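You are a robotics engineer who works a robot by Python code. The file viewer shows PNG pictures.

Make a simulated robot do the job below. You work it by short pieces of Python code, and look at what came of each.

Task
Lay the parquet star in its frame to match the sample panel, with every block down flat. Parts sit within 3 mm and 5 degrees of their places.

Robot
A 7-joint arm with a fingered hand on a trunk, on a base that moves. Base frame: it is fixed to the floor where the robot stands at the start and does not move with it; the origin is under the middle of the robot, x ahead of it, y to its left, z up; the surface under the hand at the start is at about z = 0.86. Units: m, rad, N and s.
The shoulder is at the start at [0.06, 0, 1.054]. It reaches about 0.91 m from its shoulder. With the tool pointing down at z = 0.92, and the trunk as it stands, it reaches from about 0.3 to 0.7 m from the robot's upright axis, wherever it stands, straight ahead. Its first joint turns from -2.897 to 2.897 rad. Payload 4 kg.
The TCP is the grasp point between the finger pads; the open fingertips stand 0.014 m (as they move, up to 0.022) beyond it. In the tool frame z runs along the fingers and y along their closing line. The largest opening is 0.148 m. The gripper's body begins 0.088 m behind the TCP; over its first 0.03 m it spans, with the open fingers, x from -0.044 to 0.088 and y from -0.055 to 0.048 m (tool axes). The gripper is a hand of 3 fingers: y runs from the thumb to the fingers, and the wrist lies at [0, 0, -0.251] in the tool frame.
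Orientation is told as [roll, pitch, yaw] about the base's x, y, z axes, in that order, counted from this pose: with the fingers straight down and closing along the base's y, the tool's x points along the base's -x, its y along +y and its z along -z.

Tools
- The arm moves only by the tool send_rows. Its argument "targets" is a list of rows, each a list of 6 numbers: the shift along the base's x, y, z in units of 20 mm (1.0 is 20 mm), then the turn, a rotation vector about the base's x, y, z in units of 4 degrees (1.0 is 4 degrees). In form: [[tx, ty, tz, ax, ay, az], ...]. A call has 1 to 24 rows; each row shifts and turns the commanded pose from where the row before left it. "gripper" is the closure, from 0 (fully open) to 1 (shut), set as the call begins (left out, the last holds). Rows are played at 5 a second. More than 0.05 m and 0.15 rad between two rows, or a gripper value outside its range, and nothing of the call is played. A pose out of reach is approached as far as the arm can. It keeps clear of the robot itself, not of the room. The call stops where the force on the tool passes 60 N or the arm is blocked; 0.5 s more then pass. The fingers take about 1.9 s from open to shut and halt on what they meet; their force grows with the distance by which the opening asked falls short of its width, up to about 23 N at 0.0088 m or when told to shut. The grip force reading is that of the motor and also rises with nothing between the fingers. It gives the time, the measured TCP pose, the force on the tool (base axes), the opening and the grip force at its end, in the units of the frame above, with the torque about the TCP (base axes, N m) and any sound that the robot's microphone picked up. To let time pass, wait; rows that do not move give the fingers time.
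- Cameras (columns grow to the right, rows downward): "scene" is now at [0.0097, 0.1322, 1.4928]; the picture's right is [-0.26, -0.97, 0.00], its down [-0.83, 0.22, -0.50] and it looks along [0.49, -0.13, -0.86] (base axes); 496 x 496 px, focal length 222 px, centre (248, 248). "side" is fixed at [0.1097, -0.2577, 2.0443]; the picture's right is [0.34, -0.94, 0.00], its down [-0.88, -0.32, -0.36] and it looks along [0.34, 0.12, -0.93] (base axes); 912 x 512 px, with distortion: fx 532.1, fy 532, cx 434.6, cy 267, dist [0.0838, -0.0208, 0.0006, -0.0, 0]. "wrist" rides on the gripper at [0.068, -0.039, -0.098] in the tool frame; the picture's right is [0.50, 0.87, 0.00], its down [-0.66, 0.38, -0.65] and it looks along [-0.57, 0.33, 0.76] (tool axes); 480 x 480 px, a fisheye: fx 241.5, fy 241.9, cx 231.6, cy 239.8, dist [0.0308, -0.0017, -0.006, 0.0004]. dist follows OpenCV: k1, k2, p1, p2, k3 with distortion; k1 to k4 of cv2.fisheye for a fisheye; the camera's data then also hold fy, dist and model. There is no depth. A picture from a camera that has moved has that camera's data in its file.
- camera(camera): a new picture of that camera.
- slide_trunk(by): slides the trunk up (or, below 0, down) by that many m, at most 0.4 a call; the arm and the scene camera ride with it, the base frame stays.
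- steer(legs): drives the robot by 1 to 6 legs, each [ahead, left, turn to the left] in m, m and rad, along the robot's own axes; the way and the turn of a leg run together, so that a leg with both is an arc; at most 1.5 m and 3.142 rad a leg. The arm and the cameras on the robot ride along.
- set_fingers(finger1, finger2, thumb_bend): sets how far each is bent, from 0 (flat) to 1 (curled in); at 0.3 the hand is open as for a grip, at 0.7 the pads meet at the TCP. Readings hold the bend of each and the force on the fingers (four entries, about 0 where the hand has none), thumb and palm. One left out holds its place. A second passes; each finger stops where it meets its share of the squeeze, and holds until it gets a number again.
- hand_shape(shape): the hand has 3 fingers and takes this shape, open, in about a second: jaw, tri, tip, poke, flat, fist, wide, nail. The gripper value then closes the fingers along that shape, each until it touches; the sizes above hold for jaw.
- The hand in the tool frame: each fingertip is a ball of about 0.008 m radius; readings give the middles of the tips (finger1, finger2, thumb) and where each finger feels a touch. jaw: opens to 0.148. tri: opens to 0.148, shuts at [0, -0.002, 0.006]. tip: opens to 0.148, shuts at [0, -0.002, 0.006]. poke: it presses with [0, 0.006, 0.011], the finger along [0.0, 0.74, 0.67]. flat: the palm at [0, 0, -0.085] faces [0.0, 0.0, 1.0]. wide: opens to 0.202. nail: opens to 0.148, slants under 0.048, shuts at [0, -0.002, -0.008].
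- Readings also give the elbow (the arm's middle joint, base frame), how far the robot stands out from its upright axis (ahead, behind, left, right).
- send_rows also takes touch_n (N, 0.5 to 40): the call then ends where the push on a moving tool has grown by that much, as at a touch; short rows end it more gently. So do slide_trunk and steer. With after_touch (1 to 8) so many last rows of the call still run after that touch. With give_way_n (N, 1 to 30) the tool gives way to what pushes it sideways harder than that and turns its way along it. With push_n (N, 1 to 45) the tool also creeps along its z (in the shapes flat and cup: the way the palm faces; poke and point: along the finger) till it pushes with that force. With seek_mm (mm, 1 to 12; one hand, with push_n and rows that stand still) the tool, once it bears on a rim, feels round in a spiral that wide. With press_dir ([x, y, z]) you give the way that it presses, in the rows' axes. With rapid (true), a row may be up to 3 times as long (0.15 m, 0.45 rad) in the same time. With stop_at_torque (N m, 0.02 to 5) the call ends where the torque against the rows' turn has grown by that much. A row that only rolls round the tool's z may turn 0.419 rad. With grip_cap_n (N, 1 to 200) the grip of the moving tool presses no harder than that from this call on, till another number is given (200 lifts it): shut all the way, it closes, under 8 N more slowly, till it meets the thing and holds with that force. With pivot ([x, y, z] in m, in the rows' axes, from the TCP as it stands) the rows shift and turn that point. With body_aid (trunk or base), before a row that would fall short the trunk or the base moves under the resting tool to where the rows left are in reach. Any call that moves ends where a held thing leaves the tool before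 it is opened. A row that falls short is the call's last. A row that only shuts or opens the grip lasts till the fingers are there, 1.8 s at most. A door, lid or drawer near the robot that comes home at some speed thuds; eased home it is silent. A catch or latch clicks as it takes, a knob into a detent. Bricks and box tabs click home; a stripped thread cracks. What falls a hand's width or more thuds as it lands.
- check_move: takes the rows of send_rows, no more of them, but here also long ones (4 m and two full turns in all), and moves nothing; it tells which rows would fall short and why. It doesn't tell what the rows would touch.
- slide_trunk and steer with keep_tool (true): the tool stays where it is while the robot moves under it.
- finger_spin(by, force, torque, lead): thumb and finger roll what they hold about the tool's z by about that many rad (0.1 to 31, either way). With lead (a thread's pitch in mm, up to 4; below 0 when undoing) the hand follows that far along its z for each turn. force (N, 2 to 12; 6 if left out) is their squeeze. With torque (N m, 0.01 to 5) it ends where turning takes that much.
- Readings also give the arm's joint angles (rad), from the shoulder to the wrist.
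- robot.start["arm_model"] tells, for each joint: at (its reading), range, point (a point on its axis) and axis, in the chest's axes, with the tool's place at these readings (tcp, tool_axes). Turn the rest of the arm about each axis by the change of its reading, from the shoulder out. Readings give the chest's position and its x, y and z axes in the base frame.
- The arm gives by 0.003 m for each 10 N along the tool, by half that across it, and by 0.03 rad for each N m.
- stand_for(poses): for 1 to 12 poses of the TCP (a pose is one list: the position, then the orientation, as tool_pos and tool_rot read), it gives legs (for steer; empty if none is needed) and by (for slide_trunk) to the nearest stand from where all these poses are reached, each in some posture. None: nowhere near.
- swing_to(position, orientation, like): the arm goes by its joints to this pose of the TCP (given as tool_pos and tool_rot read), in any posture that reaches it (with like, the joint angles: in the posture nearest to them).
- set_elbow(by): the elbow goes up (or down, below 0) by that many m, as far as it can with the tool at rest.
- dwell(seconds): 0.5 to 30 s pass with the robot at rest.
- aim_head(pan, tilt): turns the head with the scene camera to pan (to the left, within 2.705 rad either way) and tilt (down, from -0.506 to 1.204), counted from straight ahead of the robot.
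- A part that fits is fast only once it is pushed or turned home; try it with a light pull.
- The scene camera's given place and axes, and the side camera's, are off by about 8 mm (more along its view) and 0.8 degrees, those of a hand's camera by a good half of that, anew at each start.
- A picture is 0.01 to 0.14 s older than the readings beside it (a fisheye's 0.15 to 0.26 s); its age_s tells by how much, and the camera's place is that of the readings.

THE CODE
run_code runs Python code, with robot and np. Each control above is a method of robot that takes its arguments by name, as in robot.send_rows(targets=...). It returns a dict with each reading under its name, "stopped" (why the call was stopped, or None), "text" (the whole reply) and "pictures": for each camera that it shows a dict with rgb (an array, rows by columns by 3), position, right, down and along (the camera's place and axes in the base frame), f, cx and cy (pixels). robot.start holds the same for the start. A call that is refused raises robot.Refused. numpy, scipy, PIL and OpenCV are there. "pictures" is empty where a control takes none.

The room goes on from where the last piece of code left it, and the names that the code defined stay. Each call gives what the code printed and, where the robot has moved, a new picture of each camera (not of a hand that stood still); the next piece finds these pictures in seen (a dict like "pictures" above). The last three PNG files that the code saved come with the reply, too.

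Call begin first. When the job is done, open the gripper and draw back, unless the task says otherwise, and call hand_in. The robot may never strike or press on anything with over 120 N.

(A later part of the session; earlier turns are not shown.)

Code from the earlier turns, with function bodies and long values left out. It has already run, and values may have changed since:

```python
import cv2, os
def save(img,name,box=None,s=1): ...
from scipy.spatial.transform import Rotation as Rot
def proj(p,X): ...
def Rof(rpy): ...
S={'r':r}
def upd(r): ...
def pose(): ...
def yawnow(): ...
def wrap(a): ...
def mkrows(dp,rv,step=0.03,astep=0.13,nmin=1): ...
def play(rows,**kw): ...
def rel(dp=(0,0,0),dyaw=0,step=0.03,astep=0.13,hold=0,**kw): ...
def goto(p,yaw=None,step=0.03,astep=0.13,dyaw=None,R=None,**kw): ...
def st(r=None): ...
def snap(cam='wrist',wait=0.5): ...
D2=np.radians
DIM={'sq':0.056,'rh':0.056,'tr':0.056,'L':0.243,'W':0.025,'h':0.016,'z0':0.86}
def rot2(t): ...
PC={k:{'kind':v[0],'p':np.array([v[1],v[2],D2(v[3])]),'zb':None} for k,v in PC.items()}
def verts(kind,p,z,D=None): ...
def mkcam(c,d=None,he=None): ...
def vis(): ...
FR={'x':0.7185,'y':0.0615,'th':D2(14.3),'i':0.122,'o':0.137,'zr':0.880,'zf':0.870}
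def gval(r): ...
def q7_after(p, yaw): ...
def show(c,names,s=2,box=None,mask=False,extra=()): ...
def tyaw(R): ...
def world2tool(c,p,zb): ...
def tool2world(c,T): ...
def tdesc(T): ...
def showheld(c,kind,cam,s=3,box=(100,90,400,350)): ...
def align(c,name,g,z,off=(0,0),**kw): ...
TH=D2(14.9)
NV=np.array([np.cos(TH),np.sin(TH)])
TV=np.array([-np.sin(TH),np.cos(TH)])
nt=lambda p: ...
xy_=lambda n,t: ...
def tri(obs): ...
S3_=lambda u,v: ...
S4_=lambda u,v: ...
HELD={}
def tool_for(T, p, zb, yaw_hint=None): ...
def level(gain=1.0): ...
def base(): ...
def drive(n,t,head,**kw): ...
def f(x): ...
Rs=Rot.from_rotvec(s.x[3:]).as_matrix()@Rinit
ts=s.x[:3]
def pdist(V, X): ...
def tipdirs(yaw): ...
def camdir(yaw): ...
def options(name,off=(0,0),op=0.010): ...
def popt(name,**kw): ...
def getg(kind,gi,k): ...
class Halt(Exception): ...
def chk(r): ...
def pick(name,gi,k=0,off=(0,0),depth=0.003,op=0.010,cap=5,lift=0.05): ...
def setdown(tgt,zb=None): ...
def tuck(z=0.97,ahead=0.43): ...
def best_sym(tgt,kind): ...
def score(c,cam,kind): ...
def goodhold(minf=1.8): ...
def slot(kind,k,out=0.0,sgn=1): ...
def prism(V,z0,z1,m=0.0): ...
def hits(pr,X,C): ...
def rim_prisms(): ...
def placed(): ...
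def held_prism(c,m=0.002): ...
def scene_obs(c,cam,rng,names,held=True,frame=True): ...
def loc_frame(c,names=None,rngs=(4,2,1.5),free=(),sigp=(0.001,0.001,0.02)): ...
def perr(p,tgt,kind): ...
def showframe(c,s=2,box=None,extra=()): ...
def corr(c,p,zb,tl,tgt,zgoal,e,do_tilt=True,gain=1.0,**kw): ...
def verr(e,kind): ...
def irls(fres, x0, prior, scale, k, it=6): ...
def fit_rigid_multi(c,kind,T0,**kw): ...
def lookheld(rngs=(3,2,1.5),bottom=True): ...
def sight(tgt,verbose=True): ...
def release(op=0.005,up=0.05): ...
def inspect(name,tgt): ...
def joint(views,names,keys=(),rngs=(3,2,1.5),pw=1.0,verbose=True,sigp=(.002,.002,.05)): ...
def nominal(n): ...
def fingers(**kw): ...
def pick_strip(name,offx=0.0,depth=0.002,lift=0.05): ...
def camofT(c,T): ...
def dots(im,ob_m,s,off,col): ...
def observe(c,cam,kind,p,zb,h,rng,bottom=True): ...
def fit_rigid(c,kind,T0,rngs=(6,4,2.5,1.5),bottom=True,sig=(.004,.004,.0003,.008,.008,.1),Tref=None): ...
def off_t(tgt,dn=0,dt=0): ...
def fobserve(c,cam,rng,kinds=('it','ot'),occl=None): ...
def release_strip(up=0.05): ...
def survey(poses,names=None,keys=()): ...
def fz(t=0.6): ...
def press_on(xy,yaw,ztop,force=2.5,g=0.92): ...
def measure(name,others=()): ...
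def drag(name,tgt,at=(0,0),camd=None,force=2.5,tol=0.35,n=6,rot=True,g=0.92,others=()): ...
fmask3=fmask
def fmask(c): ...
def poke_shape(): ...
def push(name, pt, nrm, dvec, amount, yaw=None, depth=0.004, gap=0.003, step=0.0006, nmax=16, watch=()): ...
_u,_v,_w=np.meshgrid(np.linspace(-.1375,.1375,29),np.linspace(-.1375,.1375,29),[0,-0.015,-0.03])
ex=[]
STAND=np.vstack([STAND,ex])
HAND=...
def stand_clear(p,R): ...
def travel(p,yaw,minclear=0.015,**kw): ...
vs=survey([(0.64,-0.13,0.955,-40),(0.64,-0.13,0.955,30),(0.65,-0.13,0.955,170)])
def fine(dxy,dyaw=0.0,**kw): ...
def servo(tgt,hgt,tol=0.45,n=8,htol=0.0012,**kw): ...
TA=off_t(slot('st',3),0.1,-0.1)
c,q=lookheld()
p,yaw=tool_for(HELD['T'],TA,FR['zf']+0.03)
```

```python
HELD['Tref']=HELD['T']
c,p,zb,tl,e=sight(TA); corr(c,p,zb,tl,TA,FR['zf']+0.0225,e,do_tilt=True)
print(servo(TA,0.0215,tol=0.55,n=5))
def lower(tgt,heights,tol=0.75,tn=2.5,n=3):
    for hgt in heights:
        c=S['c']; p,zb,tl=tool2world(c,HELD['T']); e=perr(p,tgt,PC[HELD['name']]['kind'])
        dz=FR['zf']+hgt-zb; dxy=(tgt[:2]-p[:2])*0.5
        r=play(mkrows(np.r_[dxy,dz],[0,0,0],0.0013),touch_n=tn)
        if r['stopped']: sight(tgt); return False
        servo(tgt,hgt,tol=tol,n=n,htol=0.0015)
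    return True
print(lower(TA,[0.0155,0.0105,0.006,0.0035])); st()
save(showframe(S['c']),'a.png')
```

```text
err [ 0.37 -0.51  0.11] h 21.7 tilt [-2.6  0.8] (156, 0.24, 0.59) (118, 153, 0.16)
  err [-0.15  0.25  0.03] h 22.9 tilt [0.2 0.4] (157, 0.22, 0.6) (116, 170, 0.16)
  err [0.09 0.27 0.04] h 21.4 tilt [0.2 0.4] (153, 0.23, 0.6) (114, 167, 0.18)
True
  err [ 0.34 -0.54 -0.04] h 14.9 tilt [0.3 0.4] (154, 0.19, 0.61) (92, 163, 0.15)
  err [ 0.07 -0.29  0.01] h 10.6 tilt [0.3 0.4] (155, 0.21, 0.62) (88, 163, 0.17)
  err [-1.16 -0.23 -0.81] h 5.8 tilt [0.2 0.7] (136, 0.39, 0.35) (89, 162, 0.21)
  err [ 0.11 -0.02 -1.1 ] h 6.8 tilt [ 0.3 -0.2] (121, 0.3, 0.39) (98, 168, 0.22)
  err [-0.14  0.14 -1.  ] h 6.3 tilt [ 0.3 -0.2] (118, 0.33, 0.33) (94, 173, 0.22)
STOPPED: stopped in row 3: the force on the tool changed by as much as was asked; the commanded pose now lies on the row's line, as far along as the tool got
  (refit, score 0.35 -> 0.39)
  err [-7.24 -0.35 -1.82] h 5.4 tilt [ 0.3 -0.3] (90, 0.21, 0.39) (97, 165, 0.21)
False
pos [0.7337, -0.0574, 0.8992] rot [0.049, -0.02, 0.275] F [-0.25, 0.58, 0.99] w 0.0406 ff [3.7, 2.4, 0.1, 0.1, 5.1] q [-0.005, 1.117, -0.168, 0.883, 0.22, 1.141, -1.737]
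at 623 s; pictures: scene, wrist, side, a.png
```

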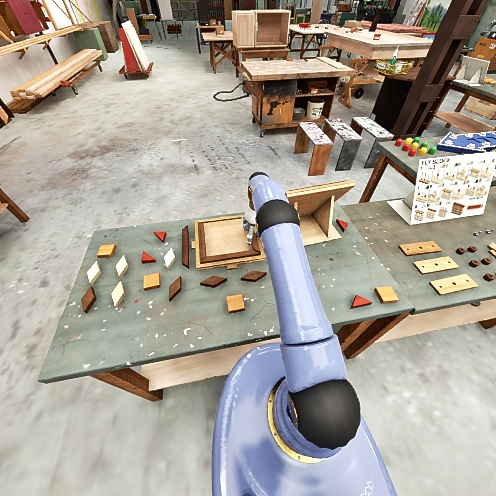

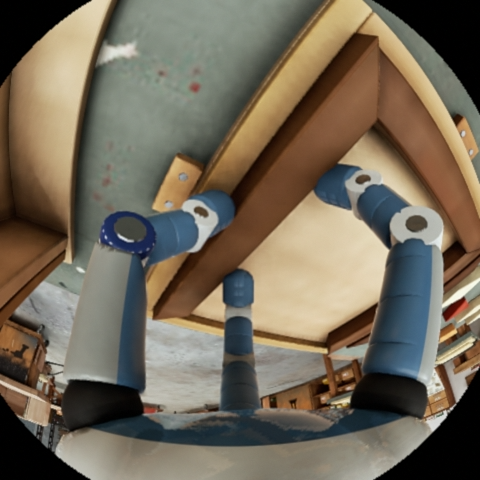

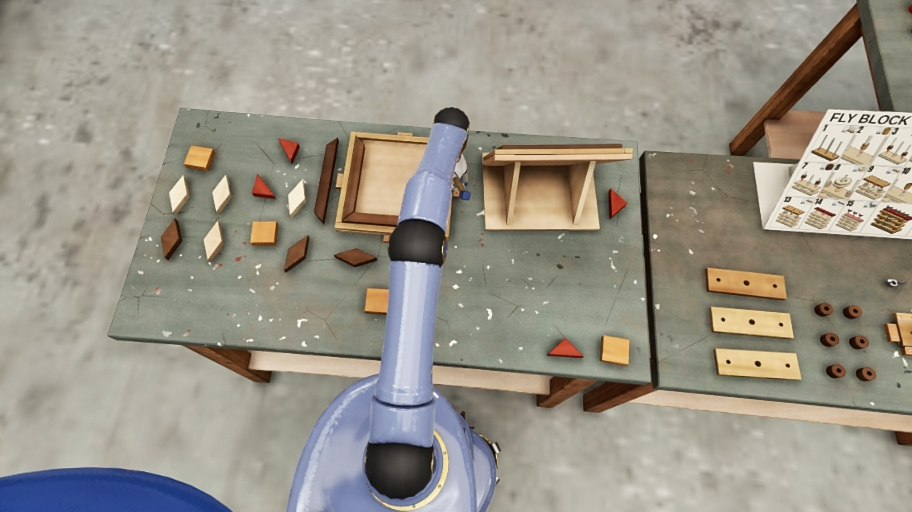

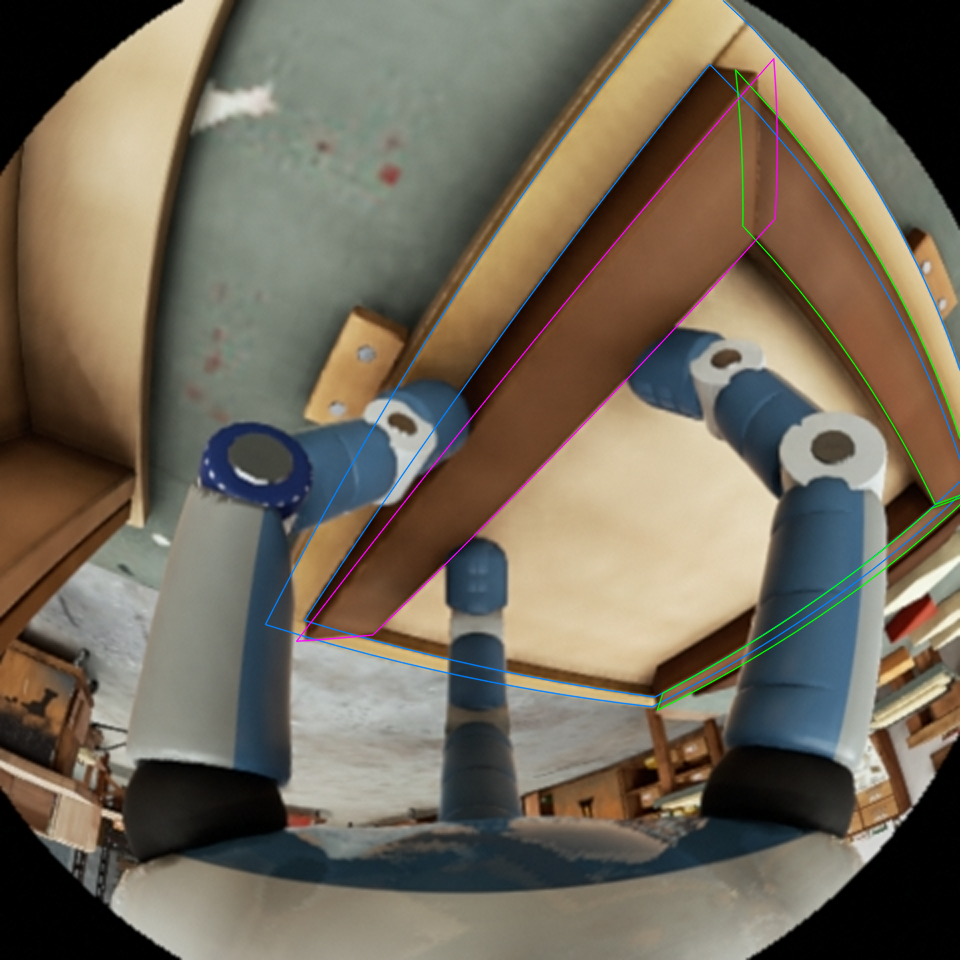

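```python
LOOSE=(.004,.004,.002,.03,.06,.1)
def fit_loose(c,kind,Tref,bottom=False):
    best=None; ctr=np.array([0,0,DIM['h']])
    for rx,ry in[(0,0),(0,.03),(0,-.03),(0,.06),(0,-.06),(.05,0),(-.05,0)]:
        R2=Rot.from_rotvec([rx,ry,0]).as_matrix()@Tref[0]; T0=(R2,Tref[1]+Tref[0]@ctr-R2@ctr)
        T,q,cm=fit_rigid(c,kind,T0,(3.4,3.4,2.5,1.5),bottom=bottom,sig=LOOSE,Tref=Tref); sc_=score(c,cm,kind)
        if best is None or sc_>best[0]+0.01: best=(sc_,T,q,cm)
    return best
c=S['c']; sc_,T,q,cm=fit_loose(c,'st',HELD['Tref']); print(sc_,q,tdesc(T)); HELD['T']=T; c['cm']=cm
p,zb,tl=tool2world(c,T); print(perr(p,nominal('S1')*0+slot('st',3),'st'),(zb-FR['zf'])*1000,np.degrees(tl))
cam=mkcam(c); Vb=verts('st',np.zeros(3),0)@(cam['tR']@T[0]).T+cam['tp']+cam['tR']@T[1]
print(np.c_[(Vb[:,:2]-[FR['x'],FR['y']])@rot2(FR['th']),Vb[:,2]-FR['zf']].round(4)*1000)
save(showframe(c,5,(280,0,440,160),extra=[(Vb,(255,255,0))]),'a.png')
```

```text
0.6197056174278259 (154, 0.17) in hand t=[-15.3   4.8  23.3] rpy=[-6.1  3.4 -0.6]
[ 0.66851493 -0.74410901  0.37212242] 4.709448346797429 [-3.44577189  2.60746489]
[[-119.5 -122.6   10.9]
 [ 121.1 -121.    -0. ]
 [  95.9  -96.2   -0.4]
 [ -94.8  -97.5    8.3]]
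at 623 s; pictures: a.png
```

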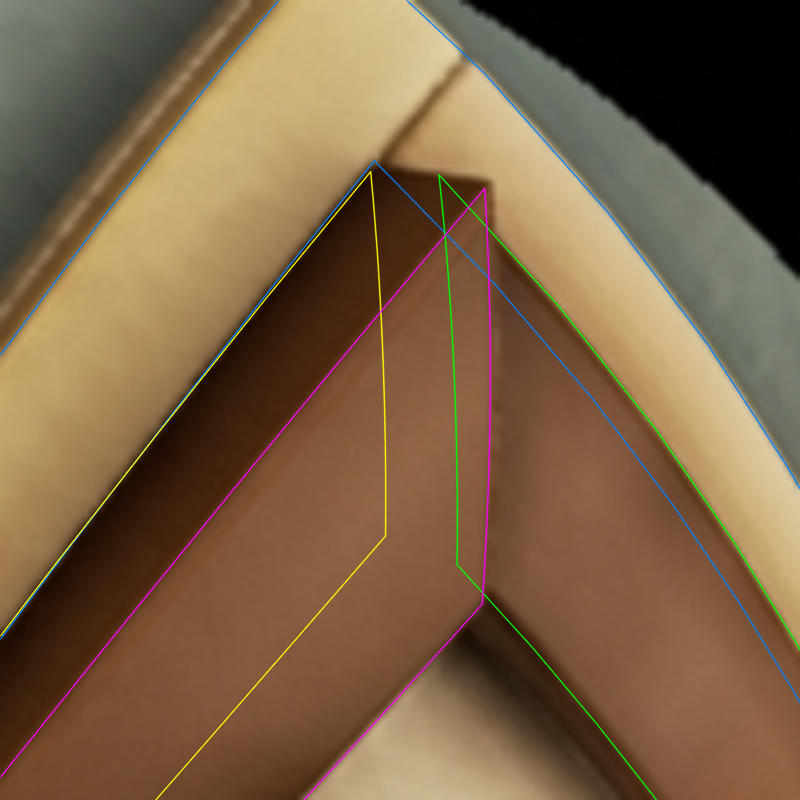

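```python
def vb_report(c,T,kind):
    cam=mkcam(c); Vb=verts(kind,np.zeros(3),0)@(cam['tR']@T[0]).T+cam['tp']+cam['tR']@T[1]
    print(' ',(np.c_[(Vb[:,:2]-[FR['x'],FR['y']])@rot2(FR['th']),Vb[:,2]-FR['zf']]*1000).round(1).tolist()); return Vb
def loose_look():
    kind=PC[HELD['name']]['kind']; c=snap(); sc_,T,q,cm=fit_loose(c,kind,HELD['T']); HELD['T']=T; c['cm']=cm; ql=loc_frame(c); S['c']=c
    print('  %.2f'%sc_,q,ql,tdesc(T),'F',S['r']['mean force']); return c,vb_report(c,T,kind)
rel(np.r_[TV*0.0013,0.0005],dyaw=D2(-0.4),step=0.0007); c,Vb=loose_look()
# turn the hand so that the near end comes down
p,zb,tl=tool2world(c,HELD['T']); print(np.degrees(tl))
play(mkrows([0,0,-0.002],np.r_[TV,0]*D2(-1.0),0.0007,0.005),touch_n=2.5); c,Vb=loose_look()
save(showframe(c,2,extra=[(Vb,(255,255,0))]),'a.png')
```

```text
0.61 (155, 0.14) (90, 170, 0.19) in hand t=[-15.8   4.   22.8] rpy=[-7.7  3.9 -0.3] F [1.29, 0.98, 0.96]
  [[-119.2, -123.8, 12.7], [121.3, -120.9, -0.0], [95.9, -96.3, -0.9], [-94.7, -98.6, 9.2]]
[-5.08555043  3.01759523]
  0.66 (156, 0.1) (86, 166, 0.23) in hand t=[-15.7   3.8  22.5] rpy=[-7.9  4.   0. ] F [-0.12, -0.28, -0.17]
  [[-118.4, -124.5, 11.0], [122.2, -120.5, 0.1], [96.7, -96.0, -1.1], [-94.0, -99.2, 7.5]]
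at 626 s; pictures: scene, wrist, side, a.png
```

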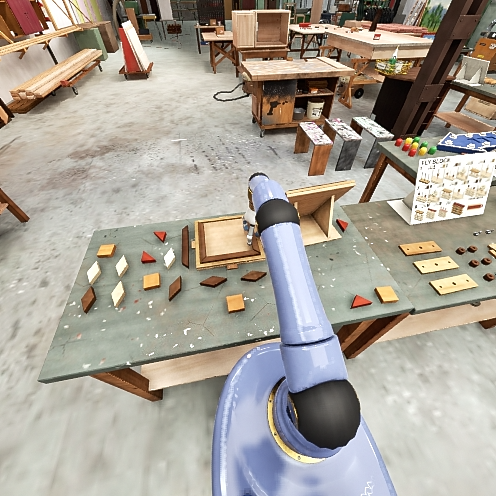

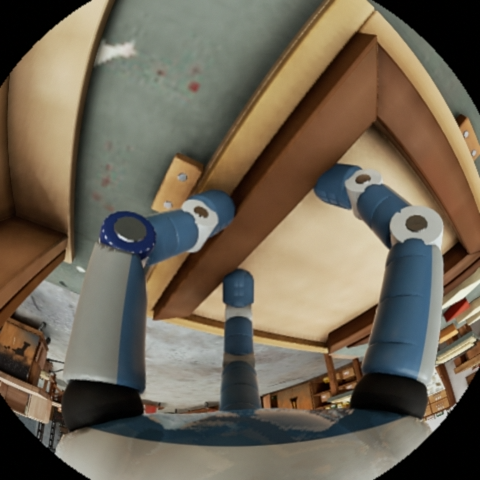

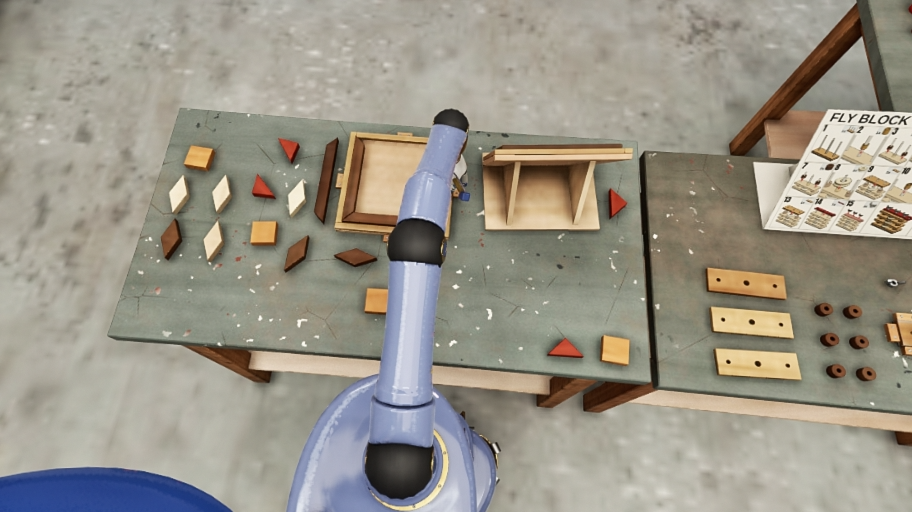

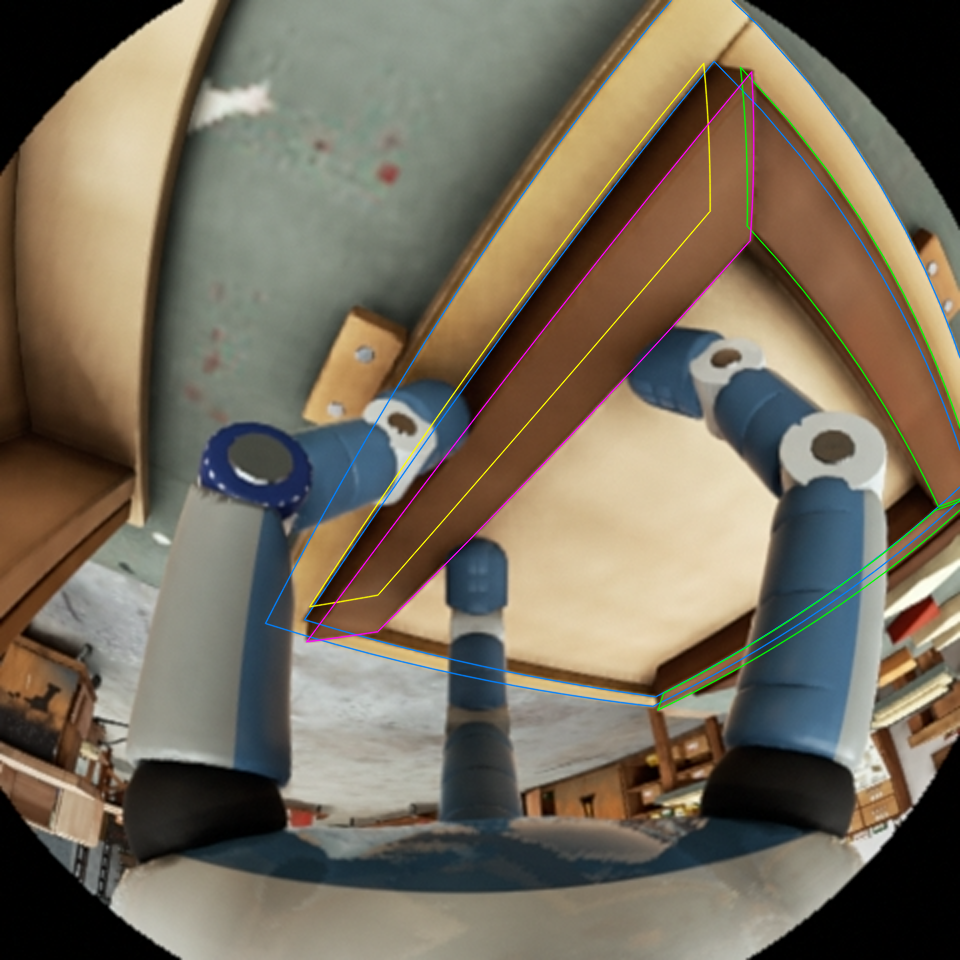

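```python
release_strip(0.04); PC['S3']['slot']=('st',3,1); PC['S3']['p']=off_t(nominal('S3'),0.5,0)
goto(pose()[0]+np.r_[TV*0.04-NV*0.03,0.01],R=Rof([0,0,yawnow()]))
vs=survey([(0.66,-0.16,0.955,170),(0.66,-0.15,0.955,90),(0.66,-0.14,0.955,20)])
def flatness(vs,name):
    pc=PC[name]; kind=pc['kind']; cams=[mkcam(c) for c in vs]; obs=[scene_obs(c,cam,2.5,[name],held=False,frame=False)[1][name] for c,cam in zip(vs,cams)]
    V=verts(kind,np.zeros(3),0); ctr=V.mean(0); h=DIM['h']
    def f(x):
        W=(V-ctr)@Rot.from_euler('xyz',[x[3],x[4],pc['p'][2]+x[5]]).as_matrix().T+np.r_[pc['p'][:2]+rot2(pc['p'][2])@ctr[:2],FR['zf']+h]+x[:3]; o=[]
        for cam,(e,t,lv,m,n) in zip(cams,obs):
            if len(e): o.append(((proj(cam,W[e]+(W[(e+1)%len(W)]-W[e])*t[:,None])-m)*n).sum(1)-x[6])
        f.W=W; return np.concatenate(o)
    x,r_=irls(f,np.zeros(7),lambda x:x/np.array([.005,.005,.005,.1,.1,.1,.2]),np.array([.001]*3+[.02]*3+[1]),0.5); f(x)
    return ((f.W[:,2]-FR['zf']-h)*1000).round(1),len(r_)
for n in placed(): print(n,flatness(vs,n))
save(np.hstack([showframe(vs[0]),showframe(vs[1])]),'a.png')
```

```text
med 0.132 1296 S1[-0.1  1.9 -0. ] S2[0.9 0.2 0.1] S3[ 0.2 -0.2  0. ]
S1 (array([-0.7, -0.6, -0. , -0.1]), 441)
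S2 (array([-0.5,  1.3,  0.9, -0.5]), 134)
S3 (array([ 0. , -0.6, -0.7, -0.2]), 436)
at 640 s; pictures: scene, wrist, side, a.png
```

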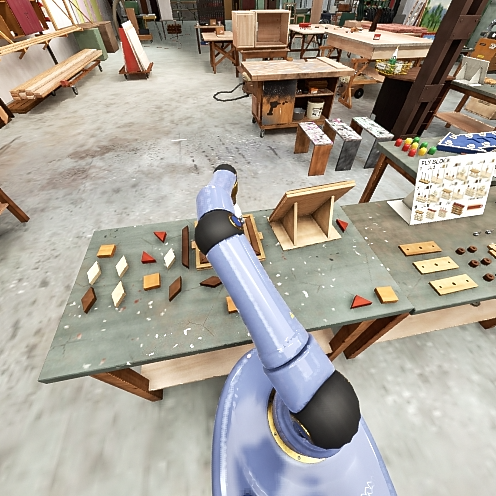

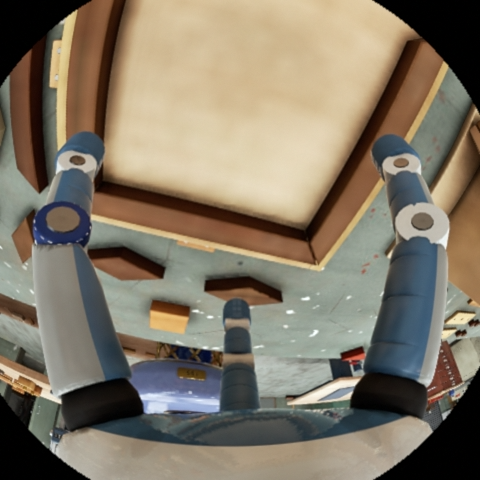

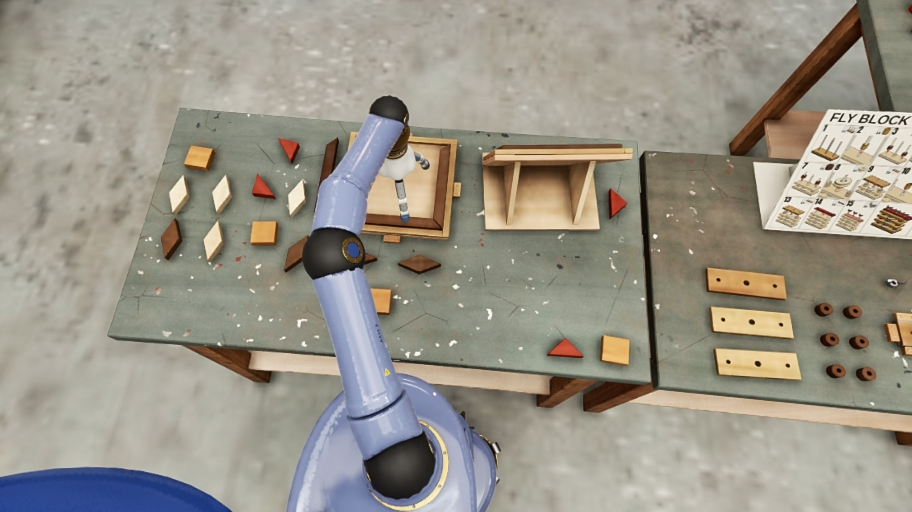

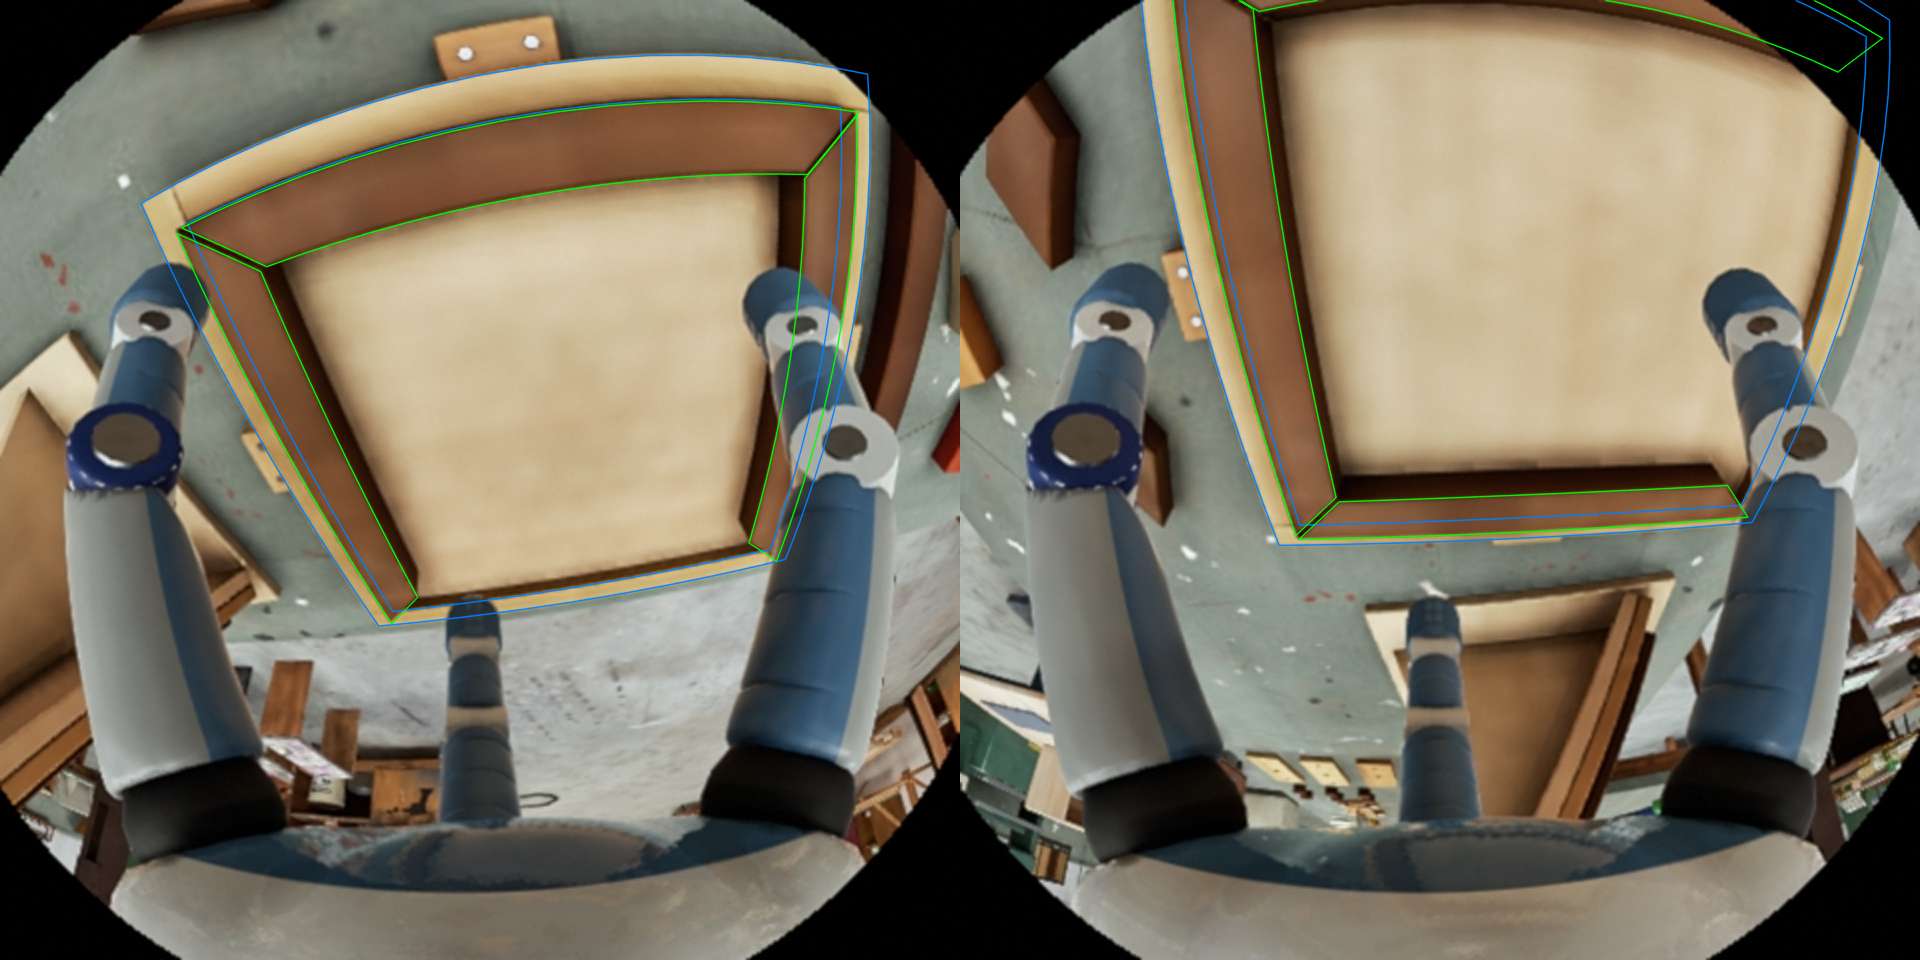

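```python
def poke_on(xy,yaw,force=3.0):
    if pose()[0][2]<0.93: chk(goto(np.r_[pose()[0][:2],0.935]))
    poke_shape(); chk(travel(np.r_[xy,0.935],yaw)); level()
    c=snap(); loc_frame(c); cam=mkcam(c); f0=fz(1.0); tip=cam['tR']@np.r_[c['tips'][2][:2],0]
    chk(rel(np.r_[xy-cam['tp'][:2]-tip[:2],FR['zf']+DIM['h']+0.014+0.006-cam['tp'][2]],step=0.008))
    play(mkrows([0,0,-0.010],[0,0,0],0.001),touch_n=2)
    for i in range(6):
        f=fz()[2]-f0[2]
        if f>force*0.8: break
        rel([0,0,-0.0007])
    print('  pressing %.1f N'%f,S['r']['finger forces'][4],'z',S['r']['tool_pos'][2],S['r']['fingertips'][2]); return f0
dv=-TV; yaw=wrap(np.arctan2(dv[1],dv[0])+np.pi/2)   # thumb trails: it pulls
xy=PC['S1']['p'][:2]-TV*0.045
f0=poke_on(xy,yaw,4.0)
c,q=measure('S1'); t0_=mkcam(c)['tp'].copy(); e0=perr(PC['S1']['p'],nominal('S1'),'st'); print(e0,q)
for i in range(8):
    rel(np.r_[dv*0.001,0]); c,q=measure('S1'); e=perr(PC['S1']['p'],nominal('S1'),'st'); F=np.array(S['r']['mean force'])-f0
    print('hand',(nt(mkcam(c)['tp']-t0_)*1000).round(1),'strip',(e-e0).round(2),'F',nt(F).round(1),F[2].round(1),c['tips'][2])
    if e[1]-e0[1]<-1.3: break
rel([0,0,0.005],step=0.002); rel([0,0,0.03],step=0.01)
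save(showframe(c),'a.png')
```

```text
STOPPED: stopped in row 7: the force on the tool changed by as much as was asked; the commanded pose now lies on the row's line, as far along as the tool got
  pressing 4.7 N 5.4 z 0.9059 [0.0003, 0.0017, 0.0058]
[-0.46506368  1.03618163  0.1099848 ] (80, 286, 0.18)
hand [-0.1 -0.3] strip [-0.01 -0.07 -0.  ] F [0.  0.3] 4.8 [0.0003 0.0017 0.0058]
hand [-0.4 -1.1] strip [-0.04 -0.16 -0.05] F [0.4 1.3] 4.6 [ 0.0005 -0.0005  0.0064]
hand [-0.4 -1.1] strip [-0.04 -0.17 -0.05] F [0.2 0.9] 4.2 [ 0.0005 -0.0005  0.0064]
hand [-0.6 -2.4] strip [-0.1  -0.26 -0.07] F [0.8 1.7] 4.6 [ 0.     -0.0005  0.0055]
hand [-0.4 -4.5] strip [-0.06 -0.25 -0.03] F [-0.2  0.9] 5.0 [-0.0005 -0.0007  0.0069]
hand [-0.5 -4.9] strip [-0.1  -0.29 -0.02] F [0.4 0.9] 5.2 [-0.0005 -0.0007  0.0069]
hand [-0.7 -5.8] strip [-0.11 -0.39 -0.03] F [0.7 1.3] 4.8 [0.     0.0009 0.0062]
hand [-0.2 -7.2] strip [ 0.   -0.69 -0.02] F [-0.5  1.3] 5.0 [-0.0001  0.      0.0057]
at 671 s; pictures: scene, wrist, side, a.png
```

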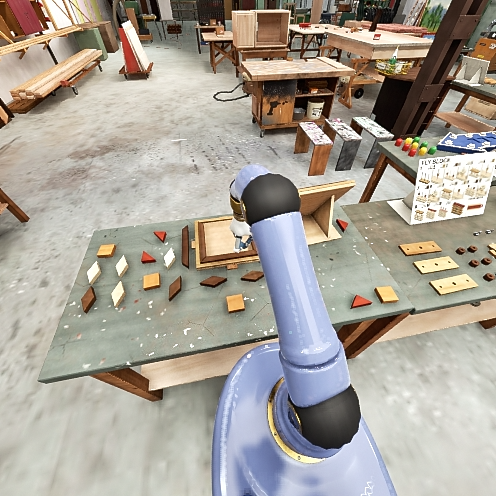

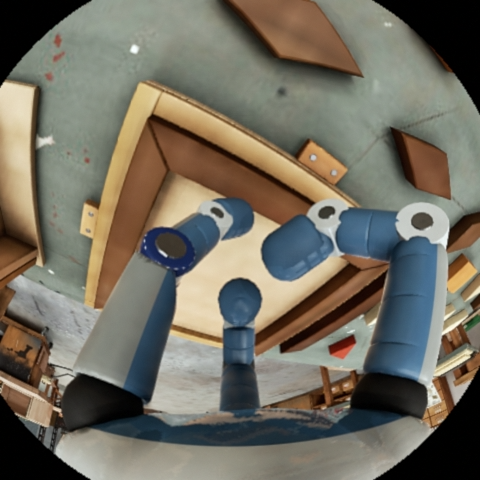

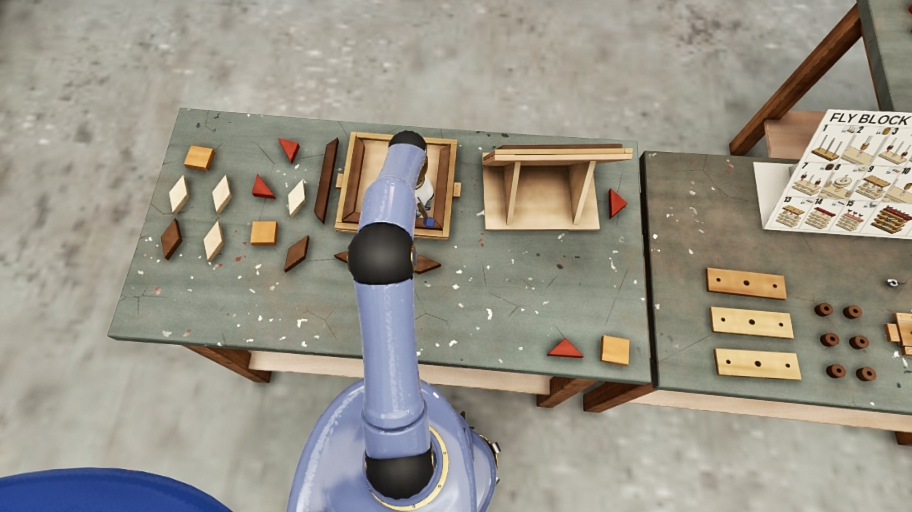

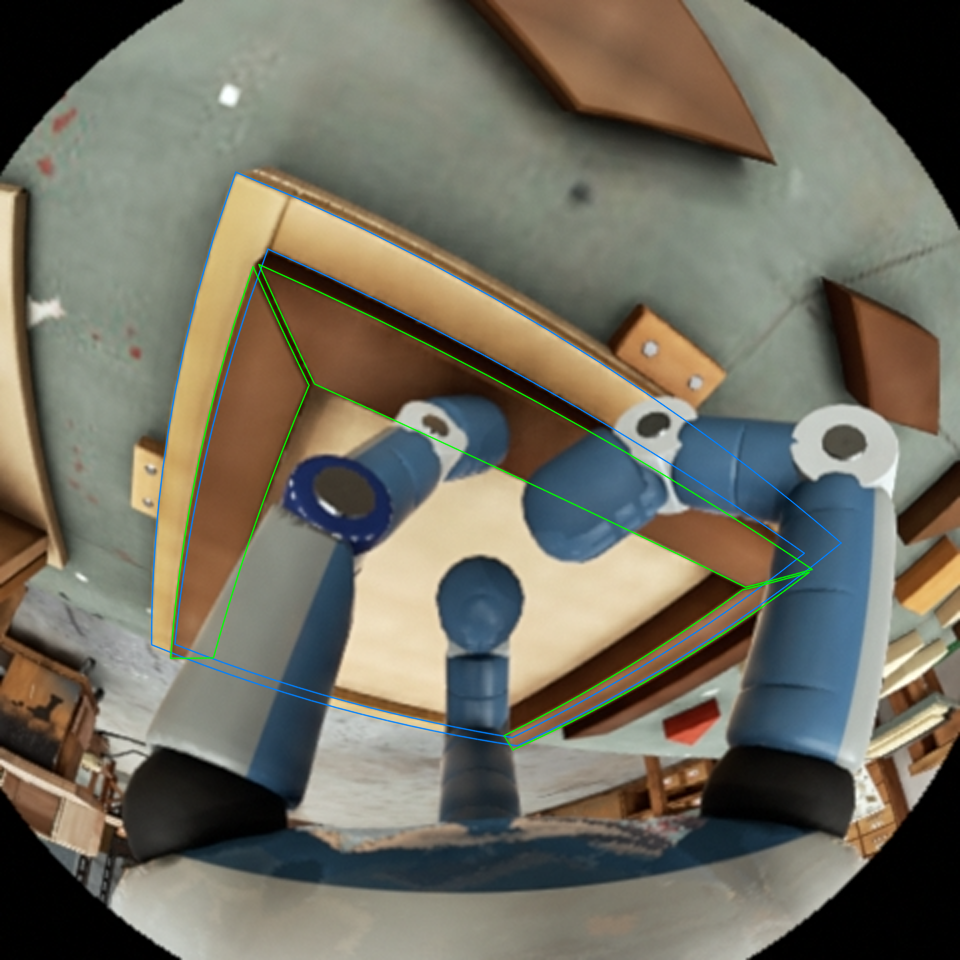

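```python
def jaw():
    if S['r']['shape']!='jaw': upd(robot.hand_shape(shape='jaw'))
chk(goto(np.r_[xy_(0.64,-0.13),0.96])); jaw()
VS=survey([(0.65,-0.14,0.955,170),(0.64,-0.14,0.955,60),(0.64,-0.12,0.955,-40)])
for o in options('SQa'):
    if o['k']==0: print({k:float(v) for k,v in o.items() if k!='g'})
gi=min([o for o in options('SQa') if o['k']==0],key=lambda o:abs(o['q7']))['gi']
pick('SQa',gi,0,depth=0.0005,lift=0,cap=5); print(S['r']['text'].split('finger forces')[1][:260])
save(showheld(S['c'],'sq',S['c']['cm']),'a.png')
```

```text
med 0.116 1313 S1[-0.1  1.1  0. ] S2[ 1.8 -0.1 -0. ] S3[ 0.7 -0.2  0. ]
{'gi': 0.0, 'k': 0.0, 'yaw': -74.0, 'cam': 124.0, 'clear': 43.9, 'q7': -0.17}
{'gi': 1.0, 'k': 0.0, 'yaw': 16.0, 'cam': -146.0, 'clear': 34.4, 'q7': -1.73}
{'gi': 2.0, 'k': 0.0, 'yaw': 106.0, 'cam': -56.0, 'clear': 43.2, 'q7': 2.97}
{'gi': 3.0, 'k': 0.0, 'yaw': -164.0, 'cam': 34.0, 'clear': 35.0, 'q7': 1.39}
SQa [417.3  -9.1] 16.0 moved [-0.2 -0.1] (88, 0.15)
  at grip: off [-0.  -0.1 -0.6] 0.2 (88, 0.12)
  held in hand t=[-0.6 -0.8 23.9] rpy=[ 0.2 -0.1 89.2] (90, 0.15, 0.67) ff [5.  5.  1.3] r [36.9 39.9 34.6]
: [5.0, 5.0, 0.0, 0.0, 1.3, 0.0]
fingertips: [[0.0316, 0.019, 0.0057], [-0.0347, 0.0197, 0.0056], [-0.0007, -0.0346, 0.0061]]
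touch: [[0.027, 0.0189, 0.0054], [-0.0289, 0.0199, 0.006], [0.0003, -0.028, 0.0062]]
joint angles: [-0.634, 0.49, -0.396, 2.217, 0.384
at 699 s; pictures: scene, wrist, side, a.png
```

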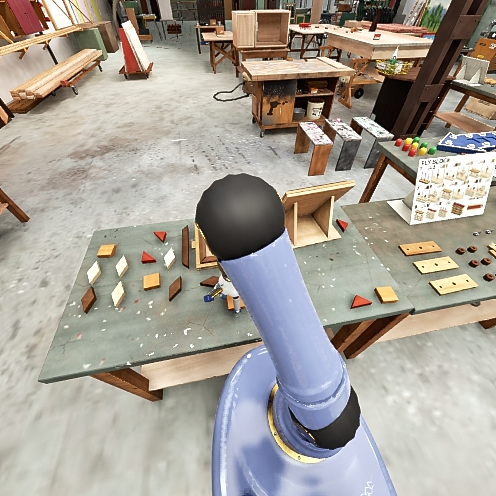

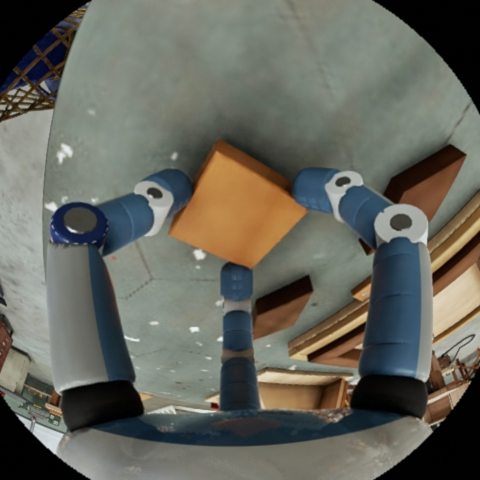

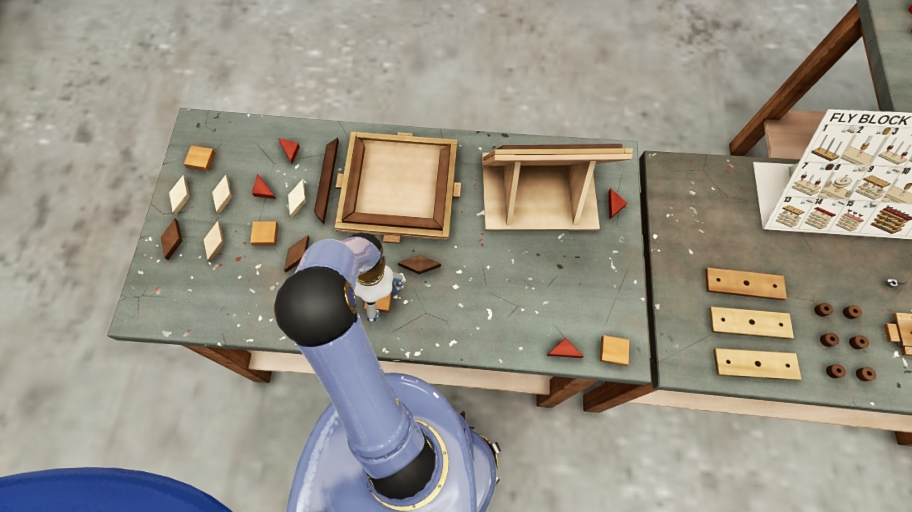

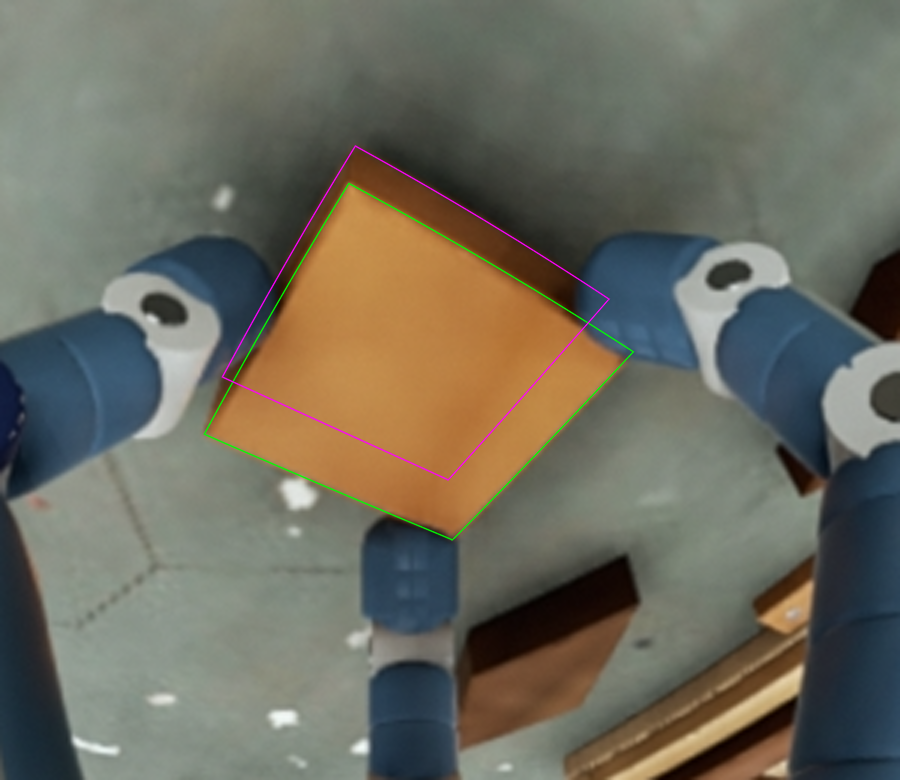

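```python
def hrel():
    # block height above the floor at which the tips are ~1 mm above the neighbours' tops
    return DIM['h']-(HELD['T'][1][2]-0.0165)+0.001
def approach(tgt,hgt=0.0215,tol=0.5):
    p,yaw=tool_for(HELD['T'],tgt,FR['zf']+0.03)
    if pose()[0][2]<0.945: chk(goto(np.r_[pose()[0][:2],0.95],step=0.012))
    chk(travel(np.r_[p[:2],0.95],yaw,step=0.02,astep=0.1)); level(); chk(goto(p,step=0.008))
    return servo(tgt,hgt,tol=tol,n=6)
def release(op=0.005,up=0.04):
    name=HELD['name']; c=S['c']; pw,zb,tl=tool2world(c,HELD['T']); r0=HELD['g'][2]
    play([[0]*6]*2,gripper=gval(r0+op)); upd(robot.dwell(seconds=0.5)); HELD.clear()
    PC[name]['p']=pw; PC[name]['zb']=FR['zf']
    chk(rel([0,0,0.008],step=0.004)); chk(rel([0,0,up-0.008],step=0.01)); return name,pw
HELD['Tref']=HELD['T']
PC['SQa']['slot']=('sq',1,1)
def with_cam(tgt,camd):
    kind=PC[HELD['name']]['kind']; n={'rh':2,'sq':4}.get(kind,1); c=[]
    for k in range(n):
        t=np.r_[tgt[:2],wrap(tgt[2]+k*2*np.pi/n)]; p,yaw=tool_for(HELD['T'],t,0.9); c.append((abs(wrap(camdir(yaw)-TH-D2(camd))),t))
    return min(c,key=lambda x:x[0])[1]
TA=with_cam(slot('sq',1,-0.0003),124)
print(approach(TA)); im1=showframe(S['c'])
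hr=hrel(); print(hr)
print(lower(TA,[0.0155],tol=0.8)); TB=with_cam(slot('sq',1,0.0002),124); print(lower(TB,[hr],tol=0.5,n=4)); st()
save(np.hstack([im1,showframe(S['c'])]),'a.png')
```

```text
err [1.49 0.29 0.73] h 31.4 tilt [ 0.5 -0.1] (71, 0.17, 0.71) (94, 189, 0.16)
  err [-0.79 -0.3   0.26] h 21.6 tilt [ 0.5 -0.1] (69, 0.21, 0.71) (92, 169, 0.17)
  err [ 0.61 -0.29 -0.3 ] h 21.5 tilt [ 0.4 -0.7] (68, 0.13, 0.72) (93, 183, 0.15)
  err [-0.41  0.31  0.06] h 21.1 tilt [ 0.4 -0.3] (68, 0.19, 0.72) (92, 166, 0.16)
  err [-0.41 -0.53  0.09] h 21.6 tilt [ 0.4 -0.3] (69, 0.22, 0.71) (92, 179, 0.14)
  err [-0.24 -0.38  0.12] h 21.2 tilt [ 0.4 -0.3] (70, 0.2, 0.7) (92, 179, 0.16)
False
0.011618473056126077
  err [0.36 0.26 0.04] h 16.3 tilt [ 0.4 -0.4] (68, 0.17, 0.68) (91, 164, 0.15)
True
  err [0.47 0.29 0.04] h 11.0 tilt [ 0.4 -0.3] (68, 0.19, 0.68) (89, 162, 0.19)
  err [0.48 0.27 0.13] h 11.0 tilt [ 0.4 -0.3] (70, 0.24, 0.66) (89, 161, 0.17)
  err [-0.55 -0.32  0.05] h 10.7 tilt [ 0.5 -0.4] (67, 0.17, 0.69) (90, 163, 0.18)
  err [-0.39 -0.24  0.12] h 11.1 tilt [ 0.4 -0.3] (68, 0.22, 0.68) (90, 164, 0.19)
True
pos [0.6367, 0.1054, 0.9064] rot [0.001, 0.003, -1.312] F [0.12, -0.08, -0.24] w 0.0587 ff [5.1, 4.9, 0.0, 0.0, 0.8] q [-0.463, 1.028, -0.407, 1.093, 0.393, 1.091, 0.063]
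at 718 s; pictures: scene, wrist, side, a.png
```

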